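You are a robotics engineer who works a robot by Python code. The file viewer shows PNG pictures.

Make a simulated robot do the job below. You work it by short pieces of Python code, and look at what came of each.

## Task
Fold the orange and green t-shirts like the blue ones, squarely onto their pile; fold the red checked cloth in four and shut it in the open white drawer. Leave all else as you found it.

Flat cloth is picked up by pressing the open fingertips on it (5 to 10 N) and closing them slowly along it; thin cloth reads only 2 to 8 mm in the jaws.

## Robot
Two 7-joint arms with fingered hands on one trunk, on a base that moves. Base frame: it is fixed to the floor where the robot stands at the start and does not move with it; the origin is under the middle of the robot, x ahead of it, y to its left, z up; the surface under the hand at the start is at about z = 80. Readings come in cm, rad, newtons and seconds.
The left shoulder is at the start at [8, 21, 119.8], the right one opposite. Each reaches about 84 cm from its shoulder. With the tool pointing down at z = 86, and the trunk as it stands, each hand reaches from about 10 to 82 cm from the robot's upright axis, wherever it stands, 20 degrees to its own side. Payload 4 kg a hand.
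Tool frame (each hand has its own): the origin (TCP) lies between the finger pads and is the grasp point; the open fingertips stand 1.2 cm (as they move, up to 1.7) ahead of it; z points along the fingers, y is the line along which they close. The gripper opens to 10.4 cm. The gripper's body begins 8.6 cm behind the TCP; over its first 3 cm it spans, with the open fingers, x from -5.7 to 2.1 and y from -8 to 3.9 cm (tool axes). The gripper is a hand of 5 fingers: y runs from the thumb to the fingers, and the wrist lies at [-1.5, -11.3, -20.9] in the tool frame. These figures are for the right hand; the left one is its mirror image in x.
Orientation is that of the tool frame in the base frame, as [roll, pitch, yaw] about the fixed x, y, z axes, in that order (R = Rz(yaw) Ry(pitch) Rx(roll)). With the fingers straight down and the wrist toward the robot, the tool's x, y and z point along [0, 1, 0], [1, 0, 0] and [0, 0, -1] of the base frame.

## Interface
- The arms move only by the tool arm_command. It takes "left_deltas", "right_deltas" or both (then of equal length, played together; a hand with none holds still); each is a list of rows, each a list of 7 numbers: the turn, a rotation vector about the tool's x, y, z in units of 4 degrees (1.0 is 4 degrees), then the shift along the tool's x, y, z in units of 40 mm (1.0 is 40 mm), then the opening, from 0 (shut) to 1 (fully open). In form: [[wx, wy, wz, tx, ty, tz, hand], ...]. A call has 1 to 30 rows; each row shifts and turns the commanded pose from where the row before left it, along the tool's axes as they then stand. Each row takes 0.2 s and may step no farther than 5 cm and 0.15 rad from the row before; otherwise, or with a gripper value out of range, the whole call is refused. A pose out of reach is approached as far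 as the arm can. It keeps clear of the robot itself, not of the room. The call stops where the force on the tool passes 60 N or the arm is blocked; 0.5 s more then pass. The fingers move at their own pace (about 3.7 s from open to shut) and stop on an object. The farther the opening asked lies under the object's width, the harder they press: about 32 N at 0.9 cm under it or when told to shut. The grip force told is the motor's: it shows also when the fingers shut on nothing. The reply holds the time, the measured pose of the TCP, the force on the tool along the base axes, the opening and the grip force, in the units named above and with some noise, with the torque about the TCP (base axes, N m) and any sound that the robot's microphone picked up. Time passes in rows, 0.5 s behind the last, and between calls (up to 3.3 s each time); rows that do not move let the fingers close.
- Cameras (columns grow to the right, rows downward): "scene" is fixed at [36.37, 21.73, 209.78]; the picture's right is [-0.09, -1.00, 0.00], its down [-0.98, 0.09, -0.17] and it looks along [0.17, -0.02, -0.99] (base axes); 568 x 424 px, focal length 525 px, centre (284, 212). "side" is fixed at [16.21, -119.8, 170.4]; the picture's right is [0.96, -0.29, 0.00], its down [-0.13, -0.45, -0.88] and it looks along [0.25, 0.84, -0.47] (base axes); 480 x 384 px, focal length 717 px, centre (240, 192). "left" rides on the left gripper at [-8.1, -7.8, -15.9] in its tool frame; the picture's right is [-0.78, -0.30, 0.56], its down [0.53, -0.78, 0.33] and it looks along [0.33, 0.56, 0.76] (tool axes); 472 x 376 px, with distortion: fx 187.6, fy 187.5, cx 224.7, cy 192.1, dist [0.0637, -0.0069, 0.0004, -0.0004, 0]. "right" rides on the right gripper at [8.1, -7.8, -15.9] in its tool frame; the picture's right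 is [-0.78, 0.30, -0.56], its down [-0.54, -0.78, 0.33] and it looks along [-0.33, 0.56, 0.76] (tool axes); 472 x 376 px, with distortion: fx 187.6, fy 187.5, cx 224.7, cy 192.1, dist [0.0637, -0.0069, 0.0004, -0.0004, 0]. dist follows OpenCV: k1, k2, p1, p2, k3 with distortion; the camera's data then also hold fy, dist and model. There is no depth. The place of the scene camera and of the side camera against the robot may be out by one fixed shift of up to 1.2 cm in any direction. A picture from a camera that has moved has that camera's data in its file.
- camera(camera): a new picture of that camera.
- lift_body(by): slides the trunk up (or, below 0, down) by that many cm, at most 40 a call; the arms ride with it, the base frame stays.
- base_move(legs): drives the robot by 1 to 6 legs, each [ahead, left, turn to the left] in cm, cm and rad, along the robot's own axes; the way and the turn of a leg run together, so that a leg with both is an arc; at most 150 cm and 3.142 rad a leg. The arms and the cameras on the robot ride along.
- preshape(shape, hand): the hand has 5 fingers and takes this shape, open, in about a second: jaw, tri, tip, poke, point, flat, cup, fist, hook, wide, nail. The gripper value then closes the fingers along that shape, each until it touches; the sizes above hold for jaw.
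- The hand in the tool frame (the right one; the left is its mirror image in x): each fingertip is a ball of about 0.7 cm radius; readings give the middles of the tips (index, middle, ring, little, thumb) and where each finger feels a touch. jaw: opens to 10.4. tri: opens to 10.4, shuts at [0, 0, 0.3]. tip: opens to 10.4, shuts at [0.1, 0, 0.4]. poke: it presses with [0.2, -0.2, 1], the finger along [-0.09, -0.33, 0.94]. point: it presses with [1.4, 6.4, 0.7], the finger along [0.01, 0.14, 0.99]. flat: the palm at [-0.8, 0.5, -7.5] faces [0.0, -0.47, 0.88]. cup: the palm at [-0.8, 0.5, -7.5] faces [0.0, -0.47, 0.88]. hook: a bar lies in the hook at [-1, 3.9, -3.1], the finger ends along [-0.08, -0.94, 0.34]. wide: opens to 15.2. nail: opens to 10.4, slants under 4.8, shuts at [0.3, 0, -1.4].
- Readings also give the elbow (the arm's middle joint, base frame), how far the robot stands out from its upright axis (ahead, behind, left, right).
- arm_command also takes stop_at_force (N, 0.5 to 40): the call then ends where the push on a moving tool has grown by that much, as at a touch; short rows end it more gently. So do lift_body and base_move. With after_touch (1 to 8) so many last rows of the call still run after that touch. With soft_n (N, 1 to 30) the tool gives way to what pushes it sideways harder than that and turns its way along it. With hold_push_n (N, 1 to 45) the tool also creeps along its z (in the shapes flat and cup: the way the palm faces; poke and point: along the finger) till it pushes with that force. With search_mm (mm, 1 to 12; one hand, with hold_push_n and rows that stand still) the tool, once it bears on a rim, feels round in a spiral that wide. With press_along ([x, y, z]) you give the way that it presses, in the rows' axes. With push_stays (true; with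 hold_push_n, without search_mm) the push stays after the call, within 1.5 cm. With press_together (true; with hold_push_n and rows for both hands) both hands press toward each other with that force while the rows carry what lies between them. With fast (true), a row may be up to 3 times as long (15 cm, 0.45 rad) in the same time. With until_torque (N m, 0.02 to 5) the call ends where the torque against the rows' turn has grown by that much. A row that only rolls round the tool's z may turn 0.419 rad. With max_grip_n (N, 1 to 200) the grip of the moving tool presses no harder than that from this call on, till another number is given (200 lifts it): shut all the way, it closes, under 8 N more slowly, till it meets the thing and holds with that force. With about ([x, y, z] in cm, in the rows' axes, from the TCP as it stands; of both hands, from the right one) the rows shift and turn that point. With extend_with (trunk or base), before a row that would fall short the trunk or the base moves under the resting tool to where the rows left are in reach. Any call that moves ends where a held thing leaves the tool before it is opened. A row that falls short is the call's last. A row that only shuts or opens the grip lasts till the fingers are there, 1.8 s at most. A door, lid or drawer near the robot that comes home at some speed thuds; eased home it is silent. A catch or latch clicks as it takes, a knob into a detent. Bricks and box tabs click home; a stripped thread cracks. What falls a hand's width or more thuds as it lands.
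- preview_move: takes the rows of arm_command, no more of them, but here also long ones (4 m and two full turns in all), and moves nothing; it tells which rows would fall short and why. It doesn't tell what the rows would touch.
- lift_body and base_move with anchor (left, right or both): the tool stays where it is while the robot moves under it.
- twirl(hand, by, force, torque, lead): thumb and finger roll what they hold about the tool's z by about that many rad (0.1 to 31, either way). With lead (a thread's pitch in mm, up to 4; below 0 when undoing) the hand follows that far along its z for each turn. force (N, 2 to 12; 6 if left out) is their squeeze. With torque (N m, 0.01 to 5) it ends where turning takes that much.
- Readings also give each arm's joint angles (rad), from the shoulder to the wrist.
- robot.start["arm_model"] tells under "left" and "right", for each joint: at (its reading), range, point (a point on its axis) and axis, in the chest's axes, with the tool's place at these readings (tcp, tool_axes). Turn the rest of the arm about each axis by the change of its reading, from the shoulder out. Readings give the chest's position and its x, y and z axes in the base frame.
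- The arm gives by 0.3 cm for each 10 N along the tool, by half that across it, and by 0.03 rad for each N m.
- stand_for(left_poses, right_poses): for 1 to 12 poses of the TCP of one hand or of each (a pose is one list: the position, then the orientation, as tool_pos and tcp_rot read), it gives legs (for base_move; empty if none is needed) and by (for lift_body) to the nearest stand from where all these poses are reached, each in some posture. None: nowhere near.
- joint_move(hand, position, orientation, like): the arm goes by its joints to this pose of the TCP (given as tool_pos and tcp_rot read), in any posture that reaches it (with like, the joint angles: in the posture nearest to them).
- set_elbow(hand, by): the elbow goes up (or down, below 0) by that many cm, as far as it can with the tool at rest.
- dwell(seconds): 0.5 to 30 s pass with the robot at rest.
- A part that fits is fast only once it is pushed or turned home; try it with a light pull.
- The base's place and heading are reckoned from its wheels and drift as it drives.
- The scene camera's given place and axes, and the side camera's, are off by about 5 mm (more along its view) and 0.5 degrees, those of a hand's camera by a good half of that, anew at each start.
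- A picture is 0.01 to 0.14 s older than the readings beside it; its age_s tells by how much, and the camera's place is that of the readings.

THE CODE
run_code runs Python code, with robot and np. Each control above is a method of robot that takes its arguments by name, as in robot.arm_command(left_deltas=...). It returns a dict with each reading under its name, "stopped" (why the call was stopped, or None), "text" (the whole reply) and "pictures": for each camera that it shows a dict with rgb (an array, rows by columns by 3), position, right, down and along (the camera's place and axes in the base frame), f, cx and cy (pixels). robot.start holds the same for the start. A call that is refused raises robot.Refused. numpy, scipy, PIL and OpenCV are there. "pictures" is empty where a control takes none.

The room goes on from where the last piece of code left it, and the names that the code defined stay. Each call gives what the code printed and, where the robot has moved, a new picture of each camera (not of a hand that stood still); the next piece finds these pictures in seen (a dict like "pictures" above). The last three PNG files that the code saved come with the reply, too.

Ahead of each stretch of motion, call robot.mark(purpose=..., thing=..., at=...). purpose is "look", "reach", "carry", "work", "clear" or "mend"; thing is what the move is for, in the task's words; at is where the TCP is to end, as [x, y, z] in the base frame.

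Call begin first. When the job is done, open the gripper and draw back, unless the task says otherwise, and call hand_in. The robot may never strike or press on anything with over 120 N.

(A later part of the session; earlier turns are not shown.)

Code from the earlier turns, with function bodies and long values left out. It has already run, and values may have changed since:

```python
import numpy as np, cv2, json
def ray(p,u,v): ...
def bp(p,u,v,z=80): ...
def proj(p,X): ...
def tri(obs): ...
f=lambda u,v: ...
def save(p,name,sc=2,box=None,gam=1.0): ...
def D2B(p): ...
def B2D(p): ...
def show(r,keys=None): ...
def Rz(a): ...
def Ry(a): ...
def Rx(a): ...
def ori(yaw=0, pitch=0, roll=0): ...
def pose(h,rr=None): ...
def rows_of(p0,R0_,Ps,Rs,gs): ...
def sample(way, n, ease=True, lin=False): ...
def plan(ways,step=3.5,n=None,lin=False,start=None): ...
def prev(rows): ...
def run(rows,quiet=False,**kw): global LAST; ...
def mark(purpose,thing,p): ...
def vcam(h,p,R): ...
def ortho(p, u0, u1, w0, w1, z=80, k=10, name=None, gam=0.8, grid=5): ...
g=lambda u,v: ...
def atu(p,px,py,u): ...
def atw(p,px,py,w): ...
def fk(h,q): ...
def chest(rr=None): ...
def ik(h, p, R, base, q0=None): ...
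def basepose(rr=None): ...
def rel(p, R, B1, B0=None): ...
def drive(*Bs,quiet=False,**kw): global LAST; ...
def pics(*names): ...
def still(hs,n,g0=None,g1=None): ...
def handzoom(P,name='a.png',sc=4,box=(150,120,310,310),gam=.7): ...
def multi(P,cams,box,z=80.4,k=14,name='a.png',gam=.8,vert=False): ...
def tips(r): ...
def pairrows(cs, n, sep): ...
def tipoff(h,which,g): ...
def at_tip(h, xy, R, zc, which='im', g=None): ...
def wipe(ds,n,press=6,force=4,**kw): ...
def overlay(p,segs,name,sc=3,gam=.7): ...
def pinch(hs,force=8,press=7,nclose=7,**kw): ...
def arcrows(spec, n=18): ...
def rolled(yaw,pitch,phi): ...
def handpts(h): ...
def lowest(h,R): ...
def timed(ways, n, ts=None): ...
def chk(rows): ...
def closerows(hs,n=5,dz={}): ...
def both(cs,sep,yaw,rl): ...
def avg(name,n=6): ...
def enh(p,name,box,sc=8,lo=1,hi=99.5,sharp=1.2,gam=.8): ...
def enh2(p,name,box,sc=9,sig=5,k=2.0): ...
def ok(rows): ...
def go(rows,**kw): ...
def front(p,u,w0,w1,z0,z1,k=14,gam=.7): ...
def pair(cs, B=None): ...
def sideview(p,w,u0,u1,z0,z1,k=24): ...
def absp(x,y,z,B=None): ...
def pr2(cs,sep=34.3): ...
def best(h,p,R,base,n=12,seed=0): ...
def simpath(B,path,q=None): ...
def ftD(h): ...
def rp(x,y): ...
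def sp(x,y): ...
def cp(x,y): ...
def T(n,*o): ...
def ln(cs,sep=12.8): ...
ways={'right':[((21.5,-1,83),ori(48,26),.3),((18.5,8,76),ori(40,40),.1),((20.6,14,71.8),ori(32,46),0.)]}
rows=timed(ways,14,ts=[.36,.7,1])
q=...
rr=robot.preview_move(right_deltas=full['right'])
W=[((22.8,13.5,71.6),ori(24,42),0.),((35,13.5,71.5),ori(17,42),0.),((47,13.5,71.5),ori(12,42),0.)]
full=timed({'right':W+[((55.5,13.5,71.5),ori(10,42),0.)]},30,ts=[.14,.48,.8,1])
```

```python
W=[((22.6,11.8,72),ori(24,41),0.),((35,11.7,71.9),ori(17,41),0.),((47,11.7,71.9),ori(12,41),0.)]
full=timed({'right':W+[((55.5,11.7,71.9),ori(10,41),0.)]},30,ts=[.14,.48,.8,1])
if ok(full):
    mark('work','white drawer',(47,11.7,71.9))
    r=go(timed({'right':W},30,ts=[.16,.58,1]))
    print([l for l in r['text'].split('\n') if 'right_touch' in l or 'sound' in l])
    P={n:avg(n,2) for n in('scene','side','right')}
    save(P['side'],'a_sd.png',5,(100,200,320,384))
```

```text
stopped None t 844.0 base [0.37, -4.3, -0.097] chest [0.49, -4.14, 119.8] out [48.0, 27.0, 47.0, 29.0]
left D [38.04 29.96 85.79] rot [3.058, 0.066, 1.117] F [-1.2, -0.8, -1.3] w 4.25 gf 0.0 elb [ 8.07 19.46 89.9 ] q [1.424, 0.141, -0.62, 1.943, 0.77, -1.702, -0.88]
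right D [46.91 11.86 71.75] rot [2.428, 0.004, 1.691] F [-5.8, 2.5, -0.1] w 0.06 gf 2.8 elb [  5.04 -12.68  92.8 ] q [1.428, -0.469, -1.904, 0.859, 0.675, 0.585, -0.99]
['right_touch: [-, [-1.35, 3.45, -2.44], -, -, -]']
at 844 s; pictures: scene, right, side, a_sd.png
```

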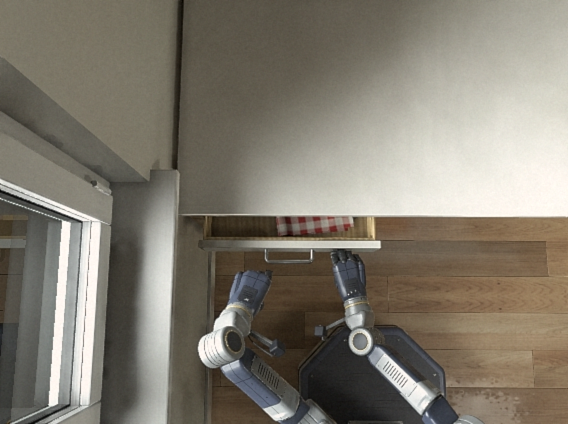

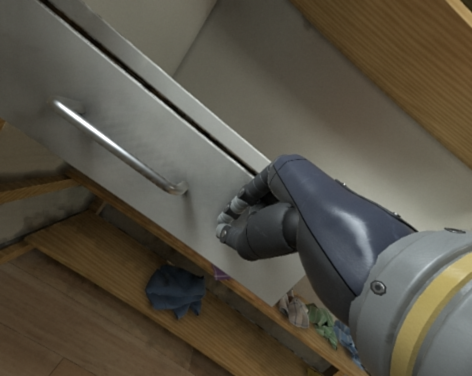

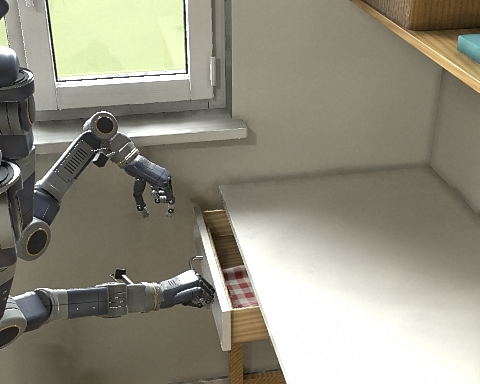

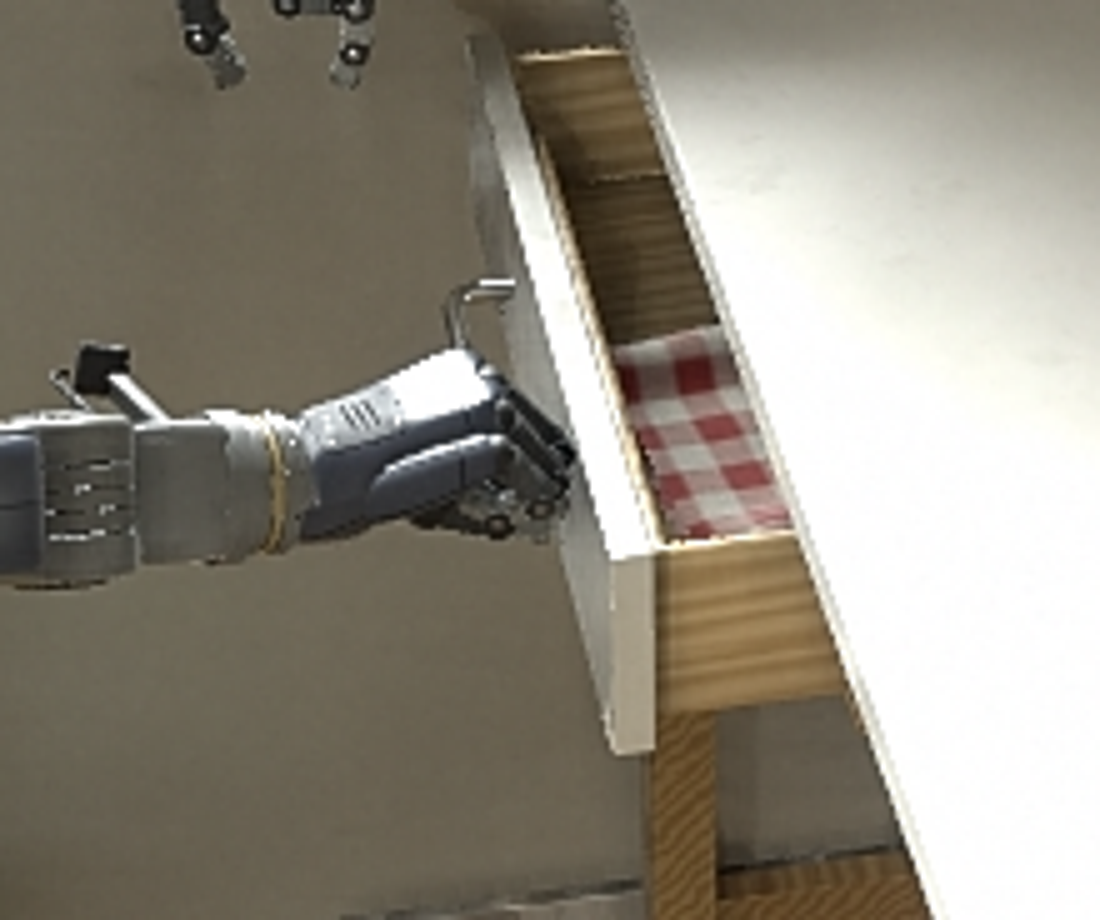

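```python
mark('work','white drawer',(54.5,10.8,71.1))
rows=timed({'right':[((50,11.2,71.2),ori(11,42),0.),((56.3,10.6,71.1),ori(10,42),0.)]},24,ts=[.34,1])
r=go(rows,stop_at_force=10)
print(r['text'][:300]);print([l for l in r['text'].split('\n') if 'right_touch' in l or 'sound' in l])
P={n:avg(n,3) for n in('scene','side','right')}
save(P['side'],'a_sd.png',5,(140,180,340,384))
save(P['right'],'a_r.png',3,gam=.7)
```

```text
NOT OK right hand would fall short: row 23 (row 23: joint 1 at its end (1 is at the shoulder); short by 0.3 cm and 0.0 rad; another posture of the arm reaches the last pose; with extend_with the robot looks for a place from which the rows are in reach)
right fingertips at the last pose, as now bent (base frame): [[57.7, 5.5, 71.1], [53.3, 4.0, 74.9], [52.9, 2.3, 75.2], [52.5, 1.0, 75.5], [56.8, 5.1, 70.5]]
right 24 max rot 0.00399988292262908 max step 0.4264061723842048
Traceback (most recent call last):
  File "code252", line 3, in <module>
    r=go(rows,stop_at_force=10)
  File "code117", line 7, in go
    if not ok(rows): raise RuntimeError('preview failed')
                     ^^^^^^^^^^^^^^^^^^^^^^^^^^^^^^^^^^^^
RuntimeError: preview failed
at 844 s; pictures: scene, side
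```

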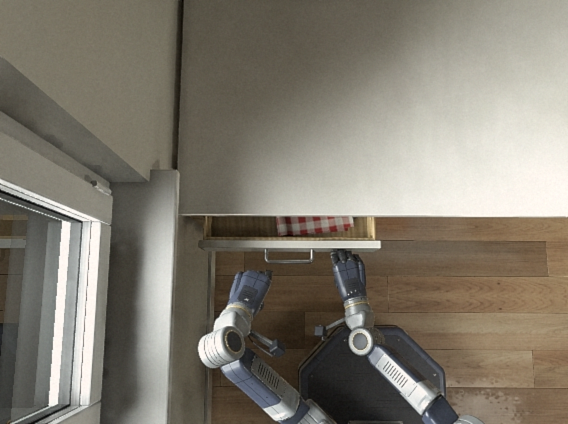

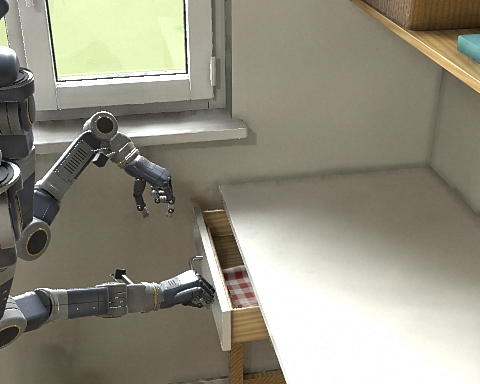

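```python
rows=timed({'right':[((50,11.3,71.3),ori(12,41.5),0.),((55.6,10.8,71.3),ori(12,41.5),0.)]},22,ts=[.36,1])
r=go(rows,stop_at_force=10)
print(r['text'][:300]);print([l for l in r['text'].split('\n') if 'right_touch' in l or 'sound' in l])
P={n:avg(n,3) for n in('scene','side','right')}
save(P['side'],'a_sd.png',5,(140,180,340,384))
save(P['right'],'a_r.png',3,gam=.7)
```

```text
stopped None t 848.8 base [0.37, -4.3, -0.097] chest [0.49, -4.11, 119.84] out [56.0, 27.0, 47.0, 29.0]
left D [38.02 29.97 85.81] rot [3.058, 0.066, 1.117] F [-1.5, 0.0, -1.1] w 4.25 gf 0.1 elb [ 8.07 19.46 89.9 ] q [1.426, 0.14, -0.62, 1.944, 0.77, -1.702, -0.881]
right D [55.47 10.83 71.27] rot [2.423, 0.0, 1.684] F [-4.9, 1.1, -0.4] w 0.15 gf 2.5 elb [11.66 -8.42 95.1 ] q [1.852, -0.625, -1.902, 0.606, 0.075, 0.515, -0.654]
clock: 848.8
left_tool_pos: [40.72, 26.19, 85.81]
left_tcp_rot: [3.058, 0.066, 1.117]
left_force: [-1.5, 0.0, -1.1]
left_moment: [-0.16, -0.23, 0.13]
left_grip_width: 4.25
left_grasp_force: 0.1
left_shape: tip
left_fingertips: [[0.03, 2.8, 0.42], [0.97, -0.42, -4.76], [2.51, -0.69, -5.59], [3.65, -0
['right_touch: [-, [-1.3, 3.36, -2.41], -, -, -]']
at 849 s; pictures: scene, right, side, a_sd.png, a_r.png
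```

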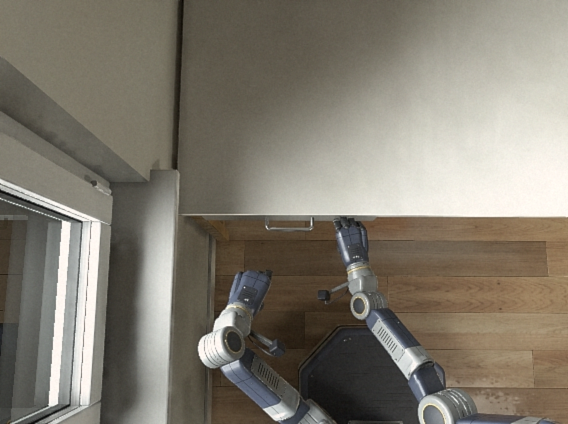

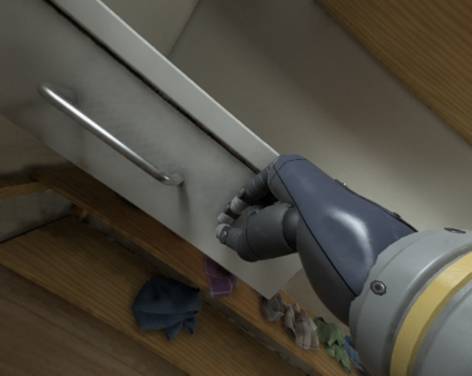

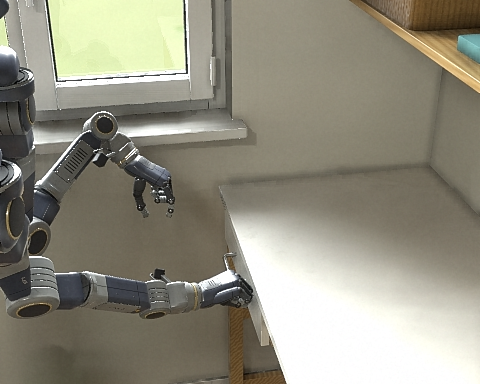

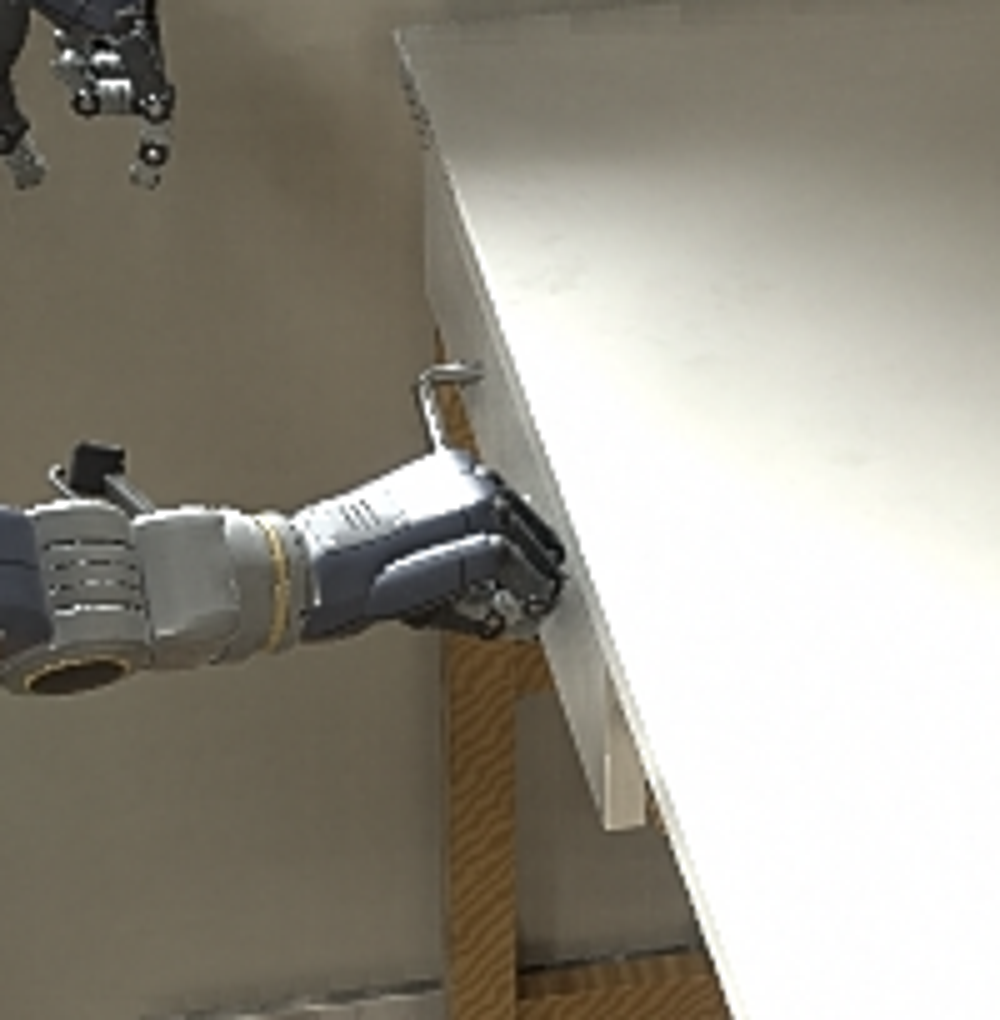

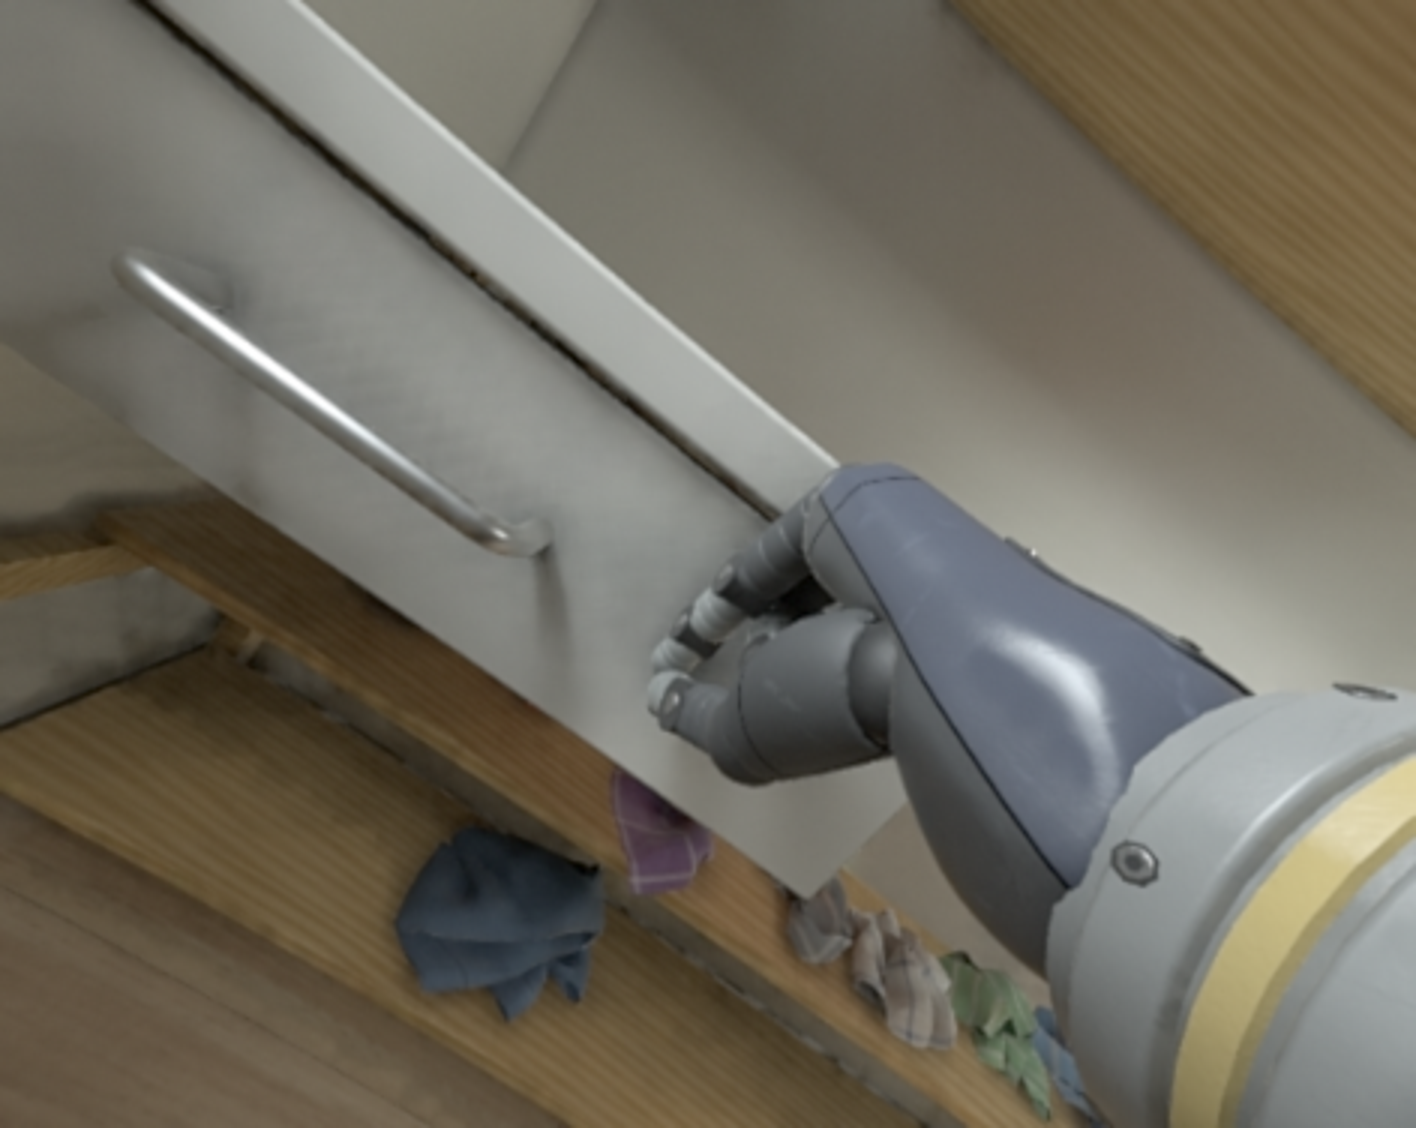

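```python
mark('work','white drawer',(58,10.8,70.2))
LAST=robot.lift_body(by=-11,anchor='right');show(LAST)
p,R=pose('right')
rows=timed({'right':[((p[0]+.2,10.8,70.4),ori(10,52),0.),((60,10.8,70.2),ori(9,56),0.)]},18,ts=[.25,1])
r=go(rows,stop_at_force=10)
print([l for l in r['text'].split('\n') if 'right_touch' in l or 'sound' in l or 'stop' in l])
P={n:avg(n,3) for n in('scene','side','right')}
save(P['side'],'a_sd.png',5,(140,180,340,384))
save(P['right'],'a_r.png',3,gam=.7)
```

```text
stopped None t 850.9 base [0.37, -4.3, -0.097] chest [0.48, -4.1, 108.79] out [56.0, 27.0, 47.0, 28.0]
left D [38.08 29.98 74.85] rot [3.058, 0.068, 1.117] F [-1.2, -0.8, -0.7] w 4.25 gf 0.0 elb [ 7.83 19.84 78.9 ] q [1.477, 0.15, -0.681, 1.944, 0.778, -1.695, -0.869]
right D [55.49 10.84 71.3 ] rot [2.423, 0.0, 1.686] F [-5.1, 1.8, -1.9] w 0.15 gf 3.4 elb [ 6.23 -4.22 87.5 ] q [1.545, -0.78, -1.581, 1.119, 0.131, 0.176, -0.923]
stopped stopped in row 9 (right hand): the force on the tool changed by as much as was asked; the commanded pose now lies on the row's line, as far along as the tool got t 853.3 base [0.38, -4.3, -0.097] chest [0.46, -4.15, 108.81] out [56.0, 27.0, 47.0, 29.0]
left D [38.05 29.93 74.81] rot [3.058, 0.068, 1.117] F [-0.8, -0.8, 0.3] w 4.25 gf 0.0 elb [ 7.84 19.74 78.9 ] q [1.478, 0.148, -0.681, 1.943, 0.778, -1.695, -0.873]
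right D [55.75 10.83 70.43] rot [2.217, -0.002, 1.643] F [-4.9, 0.0, 0.9] w 0.8 gf 2.9 elb [ 7.81 -8.09 84.2 ] q [1.627, -0.623, -1.819, 0.908, 0.12, 0.534, -0.703]
['right_touch: [[-0.15, 0.1, 0.7], -, -, -, -]', "stopped in row 9 (right hand): the force on the tool changed by as much as was asked; the commanded pose now lies on the row's line, as far along as the tool got"]
at 854 s; pictures: scene, right, left, side, a_sd.png, a_r.png
```

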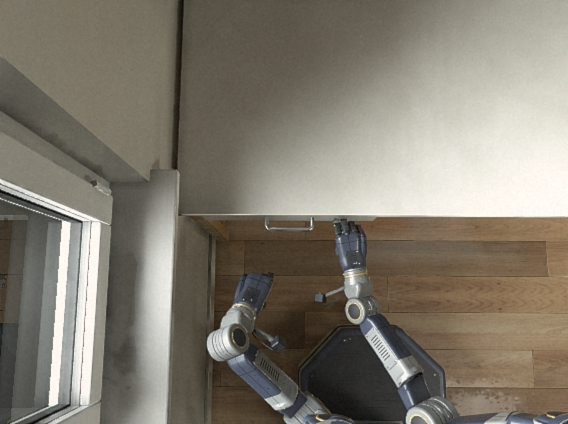

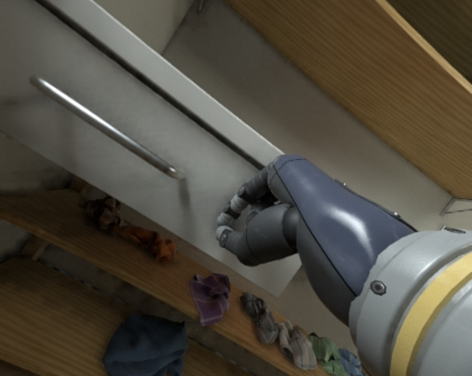

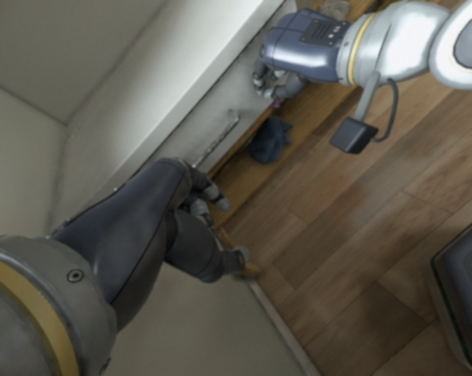

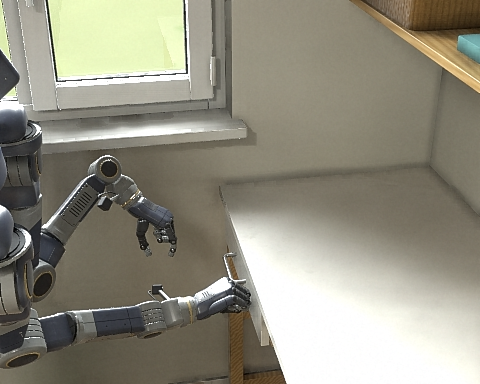

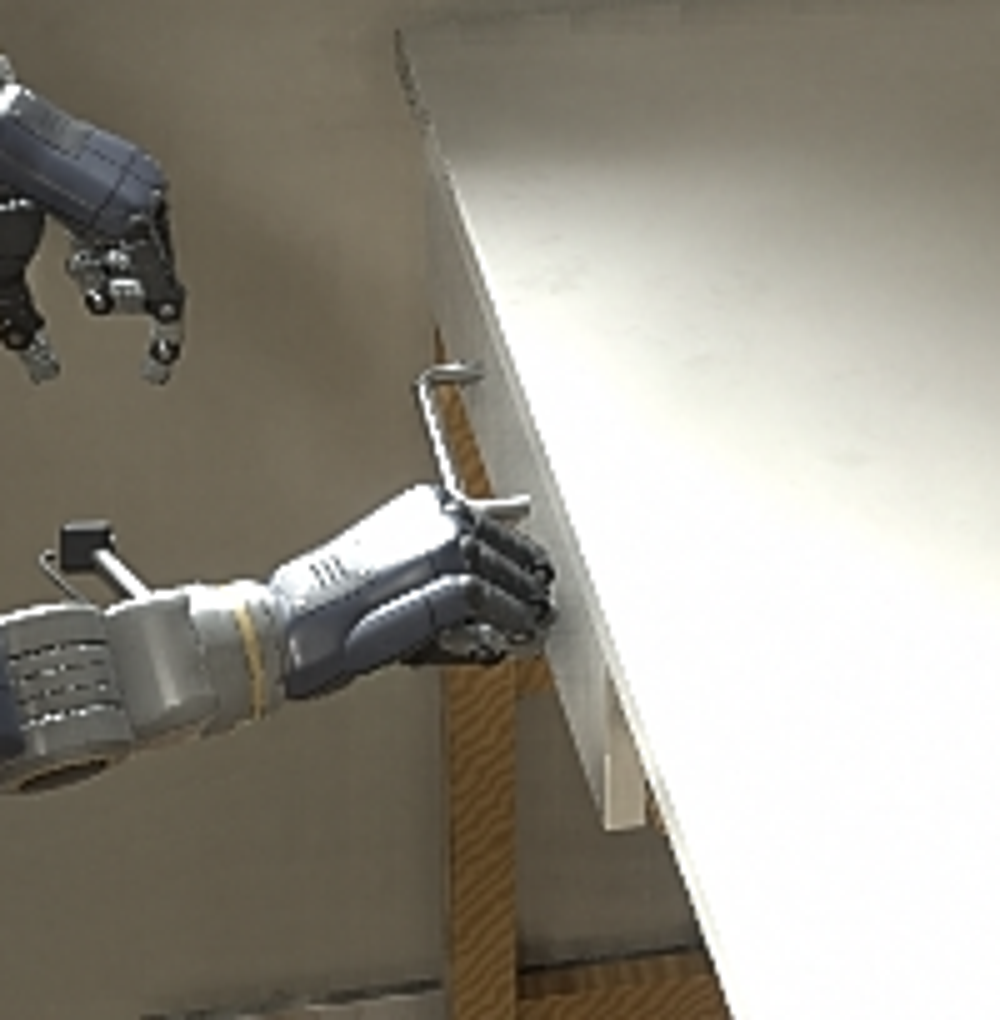

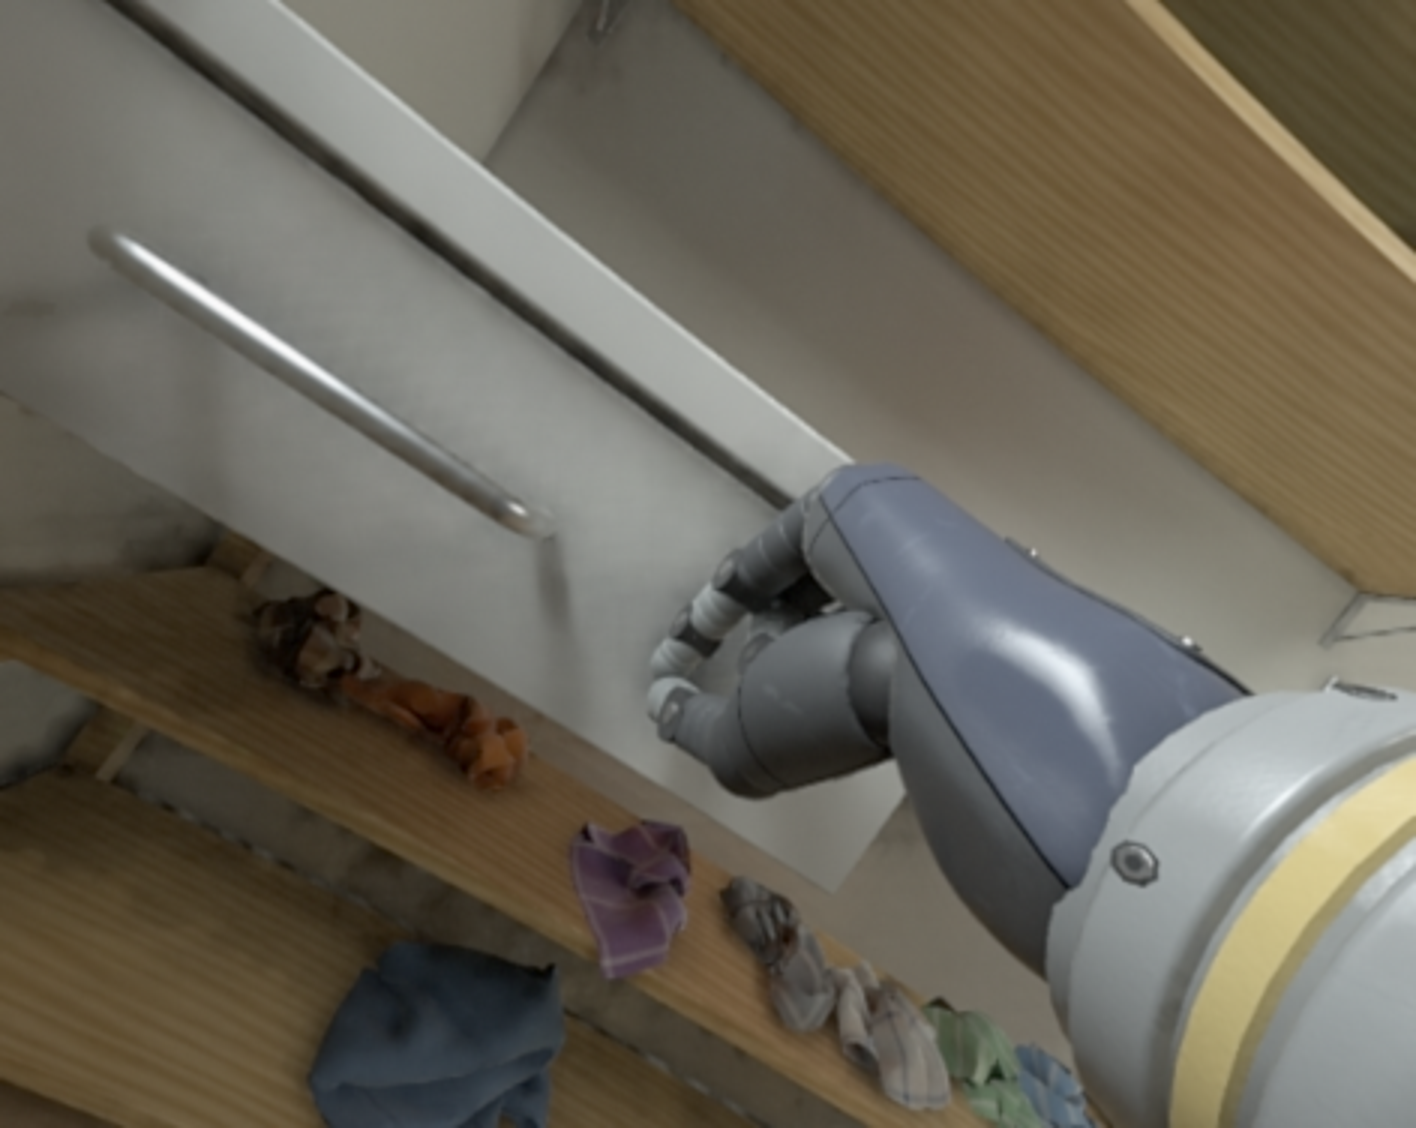

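```python
S0=avg('scene',4)
mark('work','white drawer',(56.2,10.8,70.4))
p,R=pose('right');fw=[float(x) for x in R.T@np.array([1.,0,0])]
r=run({'right':[[0,0,0,0,0,0,0.]]*7},hold_push_n=20,press_along=fw)
print([l for l in r['text'].split('\n') if 'right_touch' in l or 'sound' in l or 'stop' in l or 'heard' in l])
S1=avg('scene',4)
a=np.asarray(S0['rgb'])[205:240,255:325];b=np.asarray(S1['rgb'])[205:240,255:325]
print('handle row profile',a[:,20:45].mean((1,2)).round(0)[18:30],b[:,20:45].mean((1,2)).round(0)[18:30])
```

```text
stopped None t 858.6 base [0.36, -4.3, -0.097] chest [0.23, -4.17, 108.8] out [56.0, 27.0, 47.0, 29.0]
left D [37.89 29.94 74.88] rot [3.056, 0.066, 1.117] F [-1.0, -1.0, 0.2] w 4.25 gf 0.1 elb [ 7.84 19.74 78.9 ] q [1.478, 0.148, -0.681, 1.941, 0.778, -1.693, -0.873]
right D [56.28 10.86 70.71] rot [2.213, -0.002, 1.647] F [-17.9, -0.2, 5.7] w 1.01 gf 3.3 elb [ 8.4  -7.93 84.2 ] q [1.662, -0.628, -1.841, 0.892, 0.105, 0.529, -0.689]
['right_touch: [[0.08, -0.06, 0.26], -, -, -, -]']
handle row profile [ 77.  75.  74.  70.  87. 125. 101.  80.  73.  71.  71.  69.] [ 78.  75.  74.  70.  87. 125. 101.  80.  74.  72.  71.  69.]
at 859 s; pictures: scene, right, side
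```

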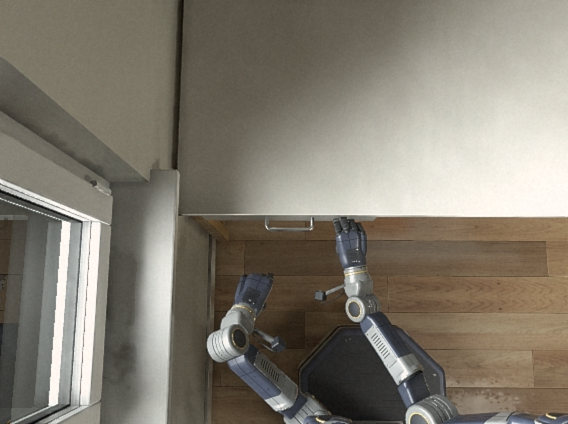

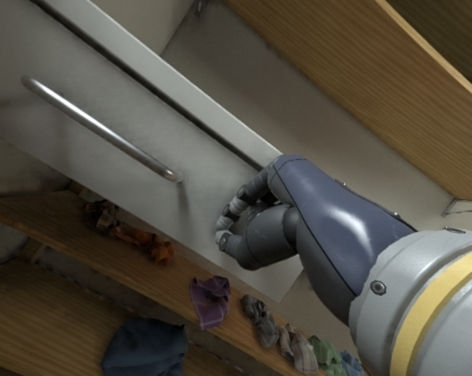

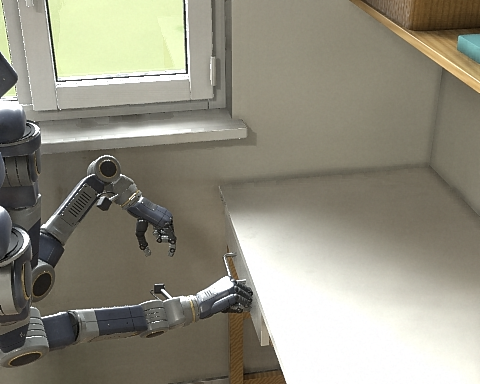

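```python
mark('clear','white drawer',(38,0,74))
pl,Rl=pose('left')
ways={'right':[((50,10,70.8),ori(9,50),.2),((38,0,74),ori(8,32),1.)],'left':[(pl,Rl,.55),(pl+[-2,-1,0],Rl,1.)]}
r=go(timed(ways,18,ts=[.35,1]))
P={n:avg(n,3) for n in('scene','side','right','left')}
S2=P['scene'];print('handle row profile',np.asarray(S2['rgb'])[205:240,255:325][:,20:45].mean((1,2)).round(0)[18:30])
save(P['side'],'a_sd.png',2)
```

```text
stopped None t 864.6 base [0.37, -4.3, -0.097] chest [0.47, -4.19, 108.85] out [44.0, 27.0, 46.0, 30.0]
left D [36.03 28.96 74.75] rot [3.058, 0.066, 1.117] F [-1.0, -0.3, -1.1] w 10.4 gf 0.1 elb [ 7.6  17.01 78.79] q [1.52, 0.059, -0.656, 2.009, 0.749, -1.745, -0.935]
right D [38.64  0.01 73.6 ] rot [2.58, -0.004, 1.609] F [0.9, 1.9, -0.3] w 9.69 gf 0.0 elb [ -7.76 -19.53  84.3 ] q [0.431, -0.581, -1.061, 1.85, 1.782, 0.534, -2.19]
handle row profile [ 77.  74.  73.  69.  87. 126. 101.  75.  71.  72.  70.  69.]
at 866 s; pictures: scene, right, left, side, a_sd.png
```

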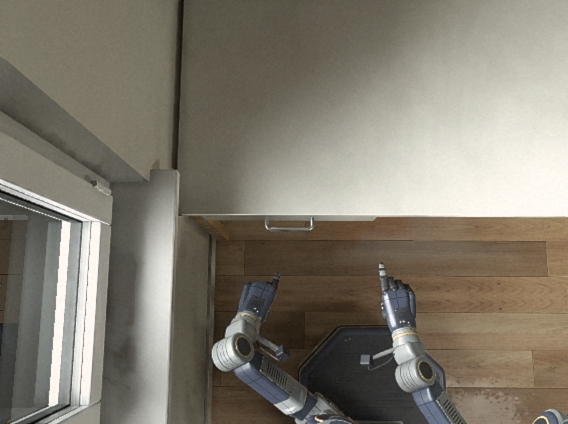

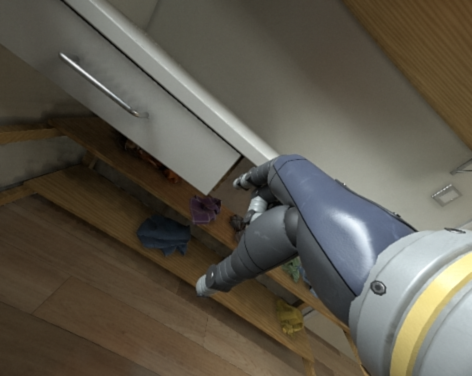

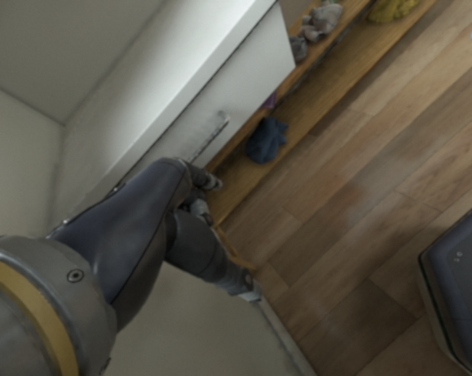

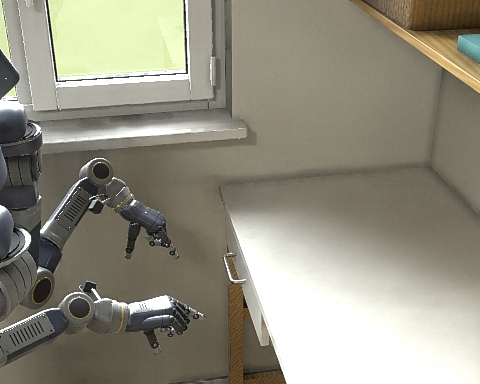

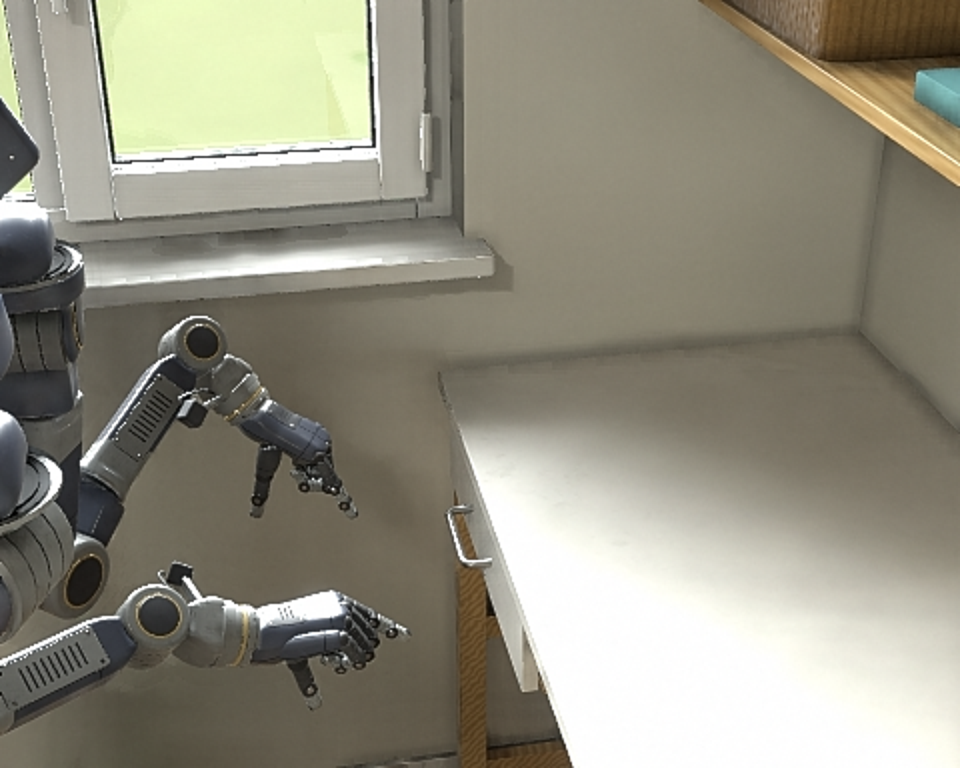

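Request:
hand_in()

```text
Handed in.
```

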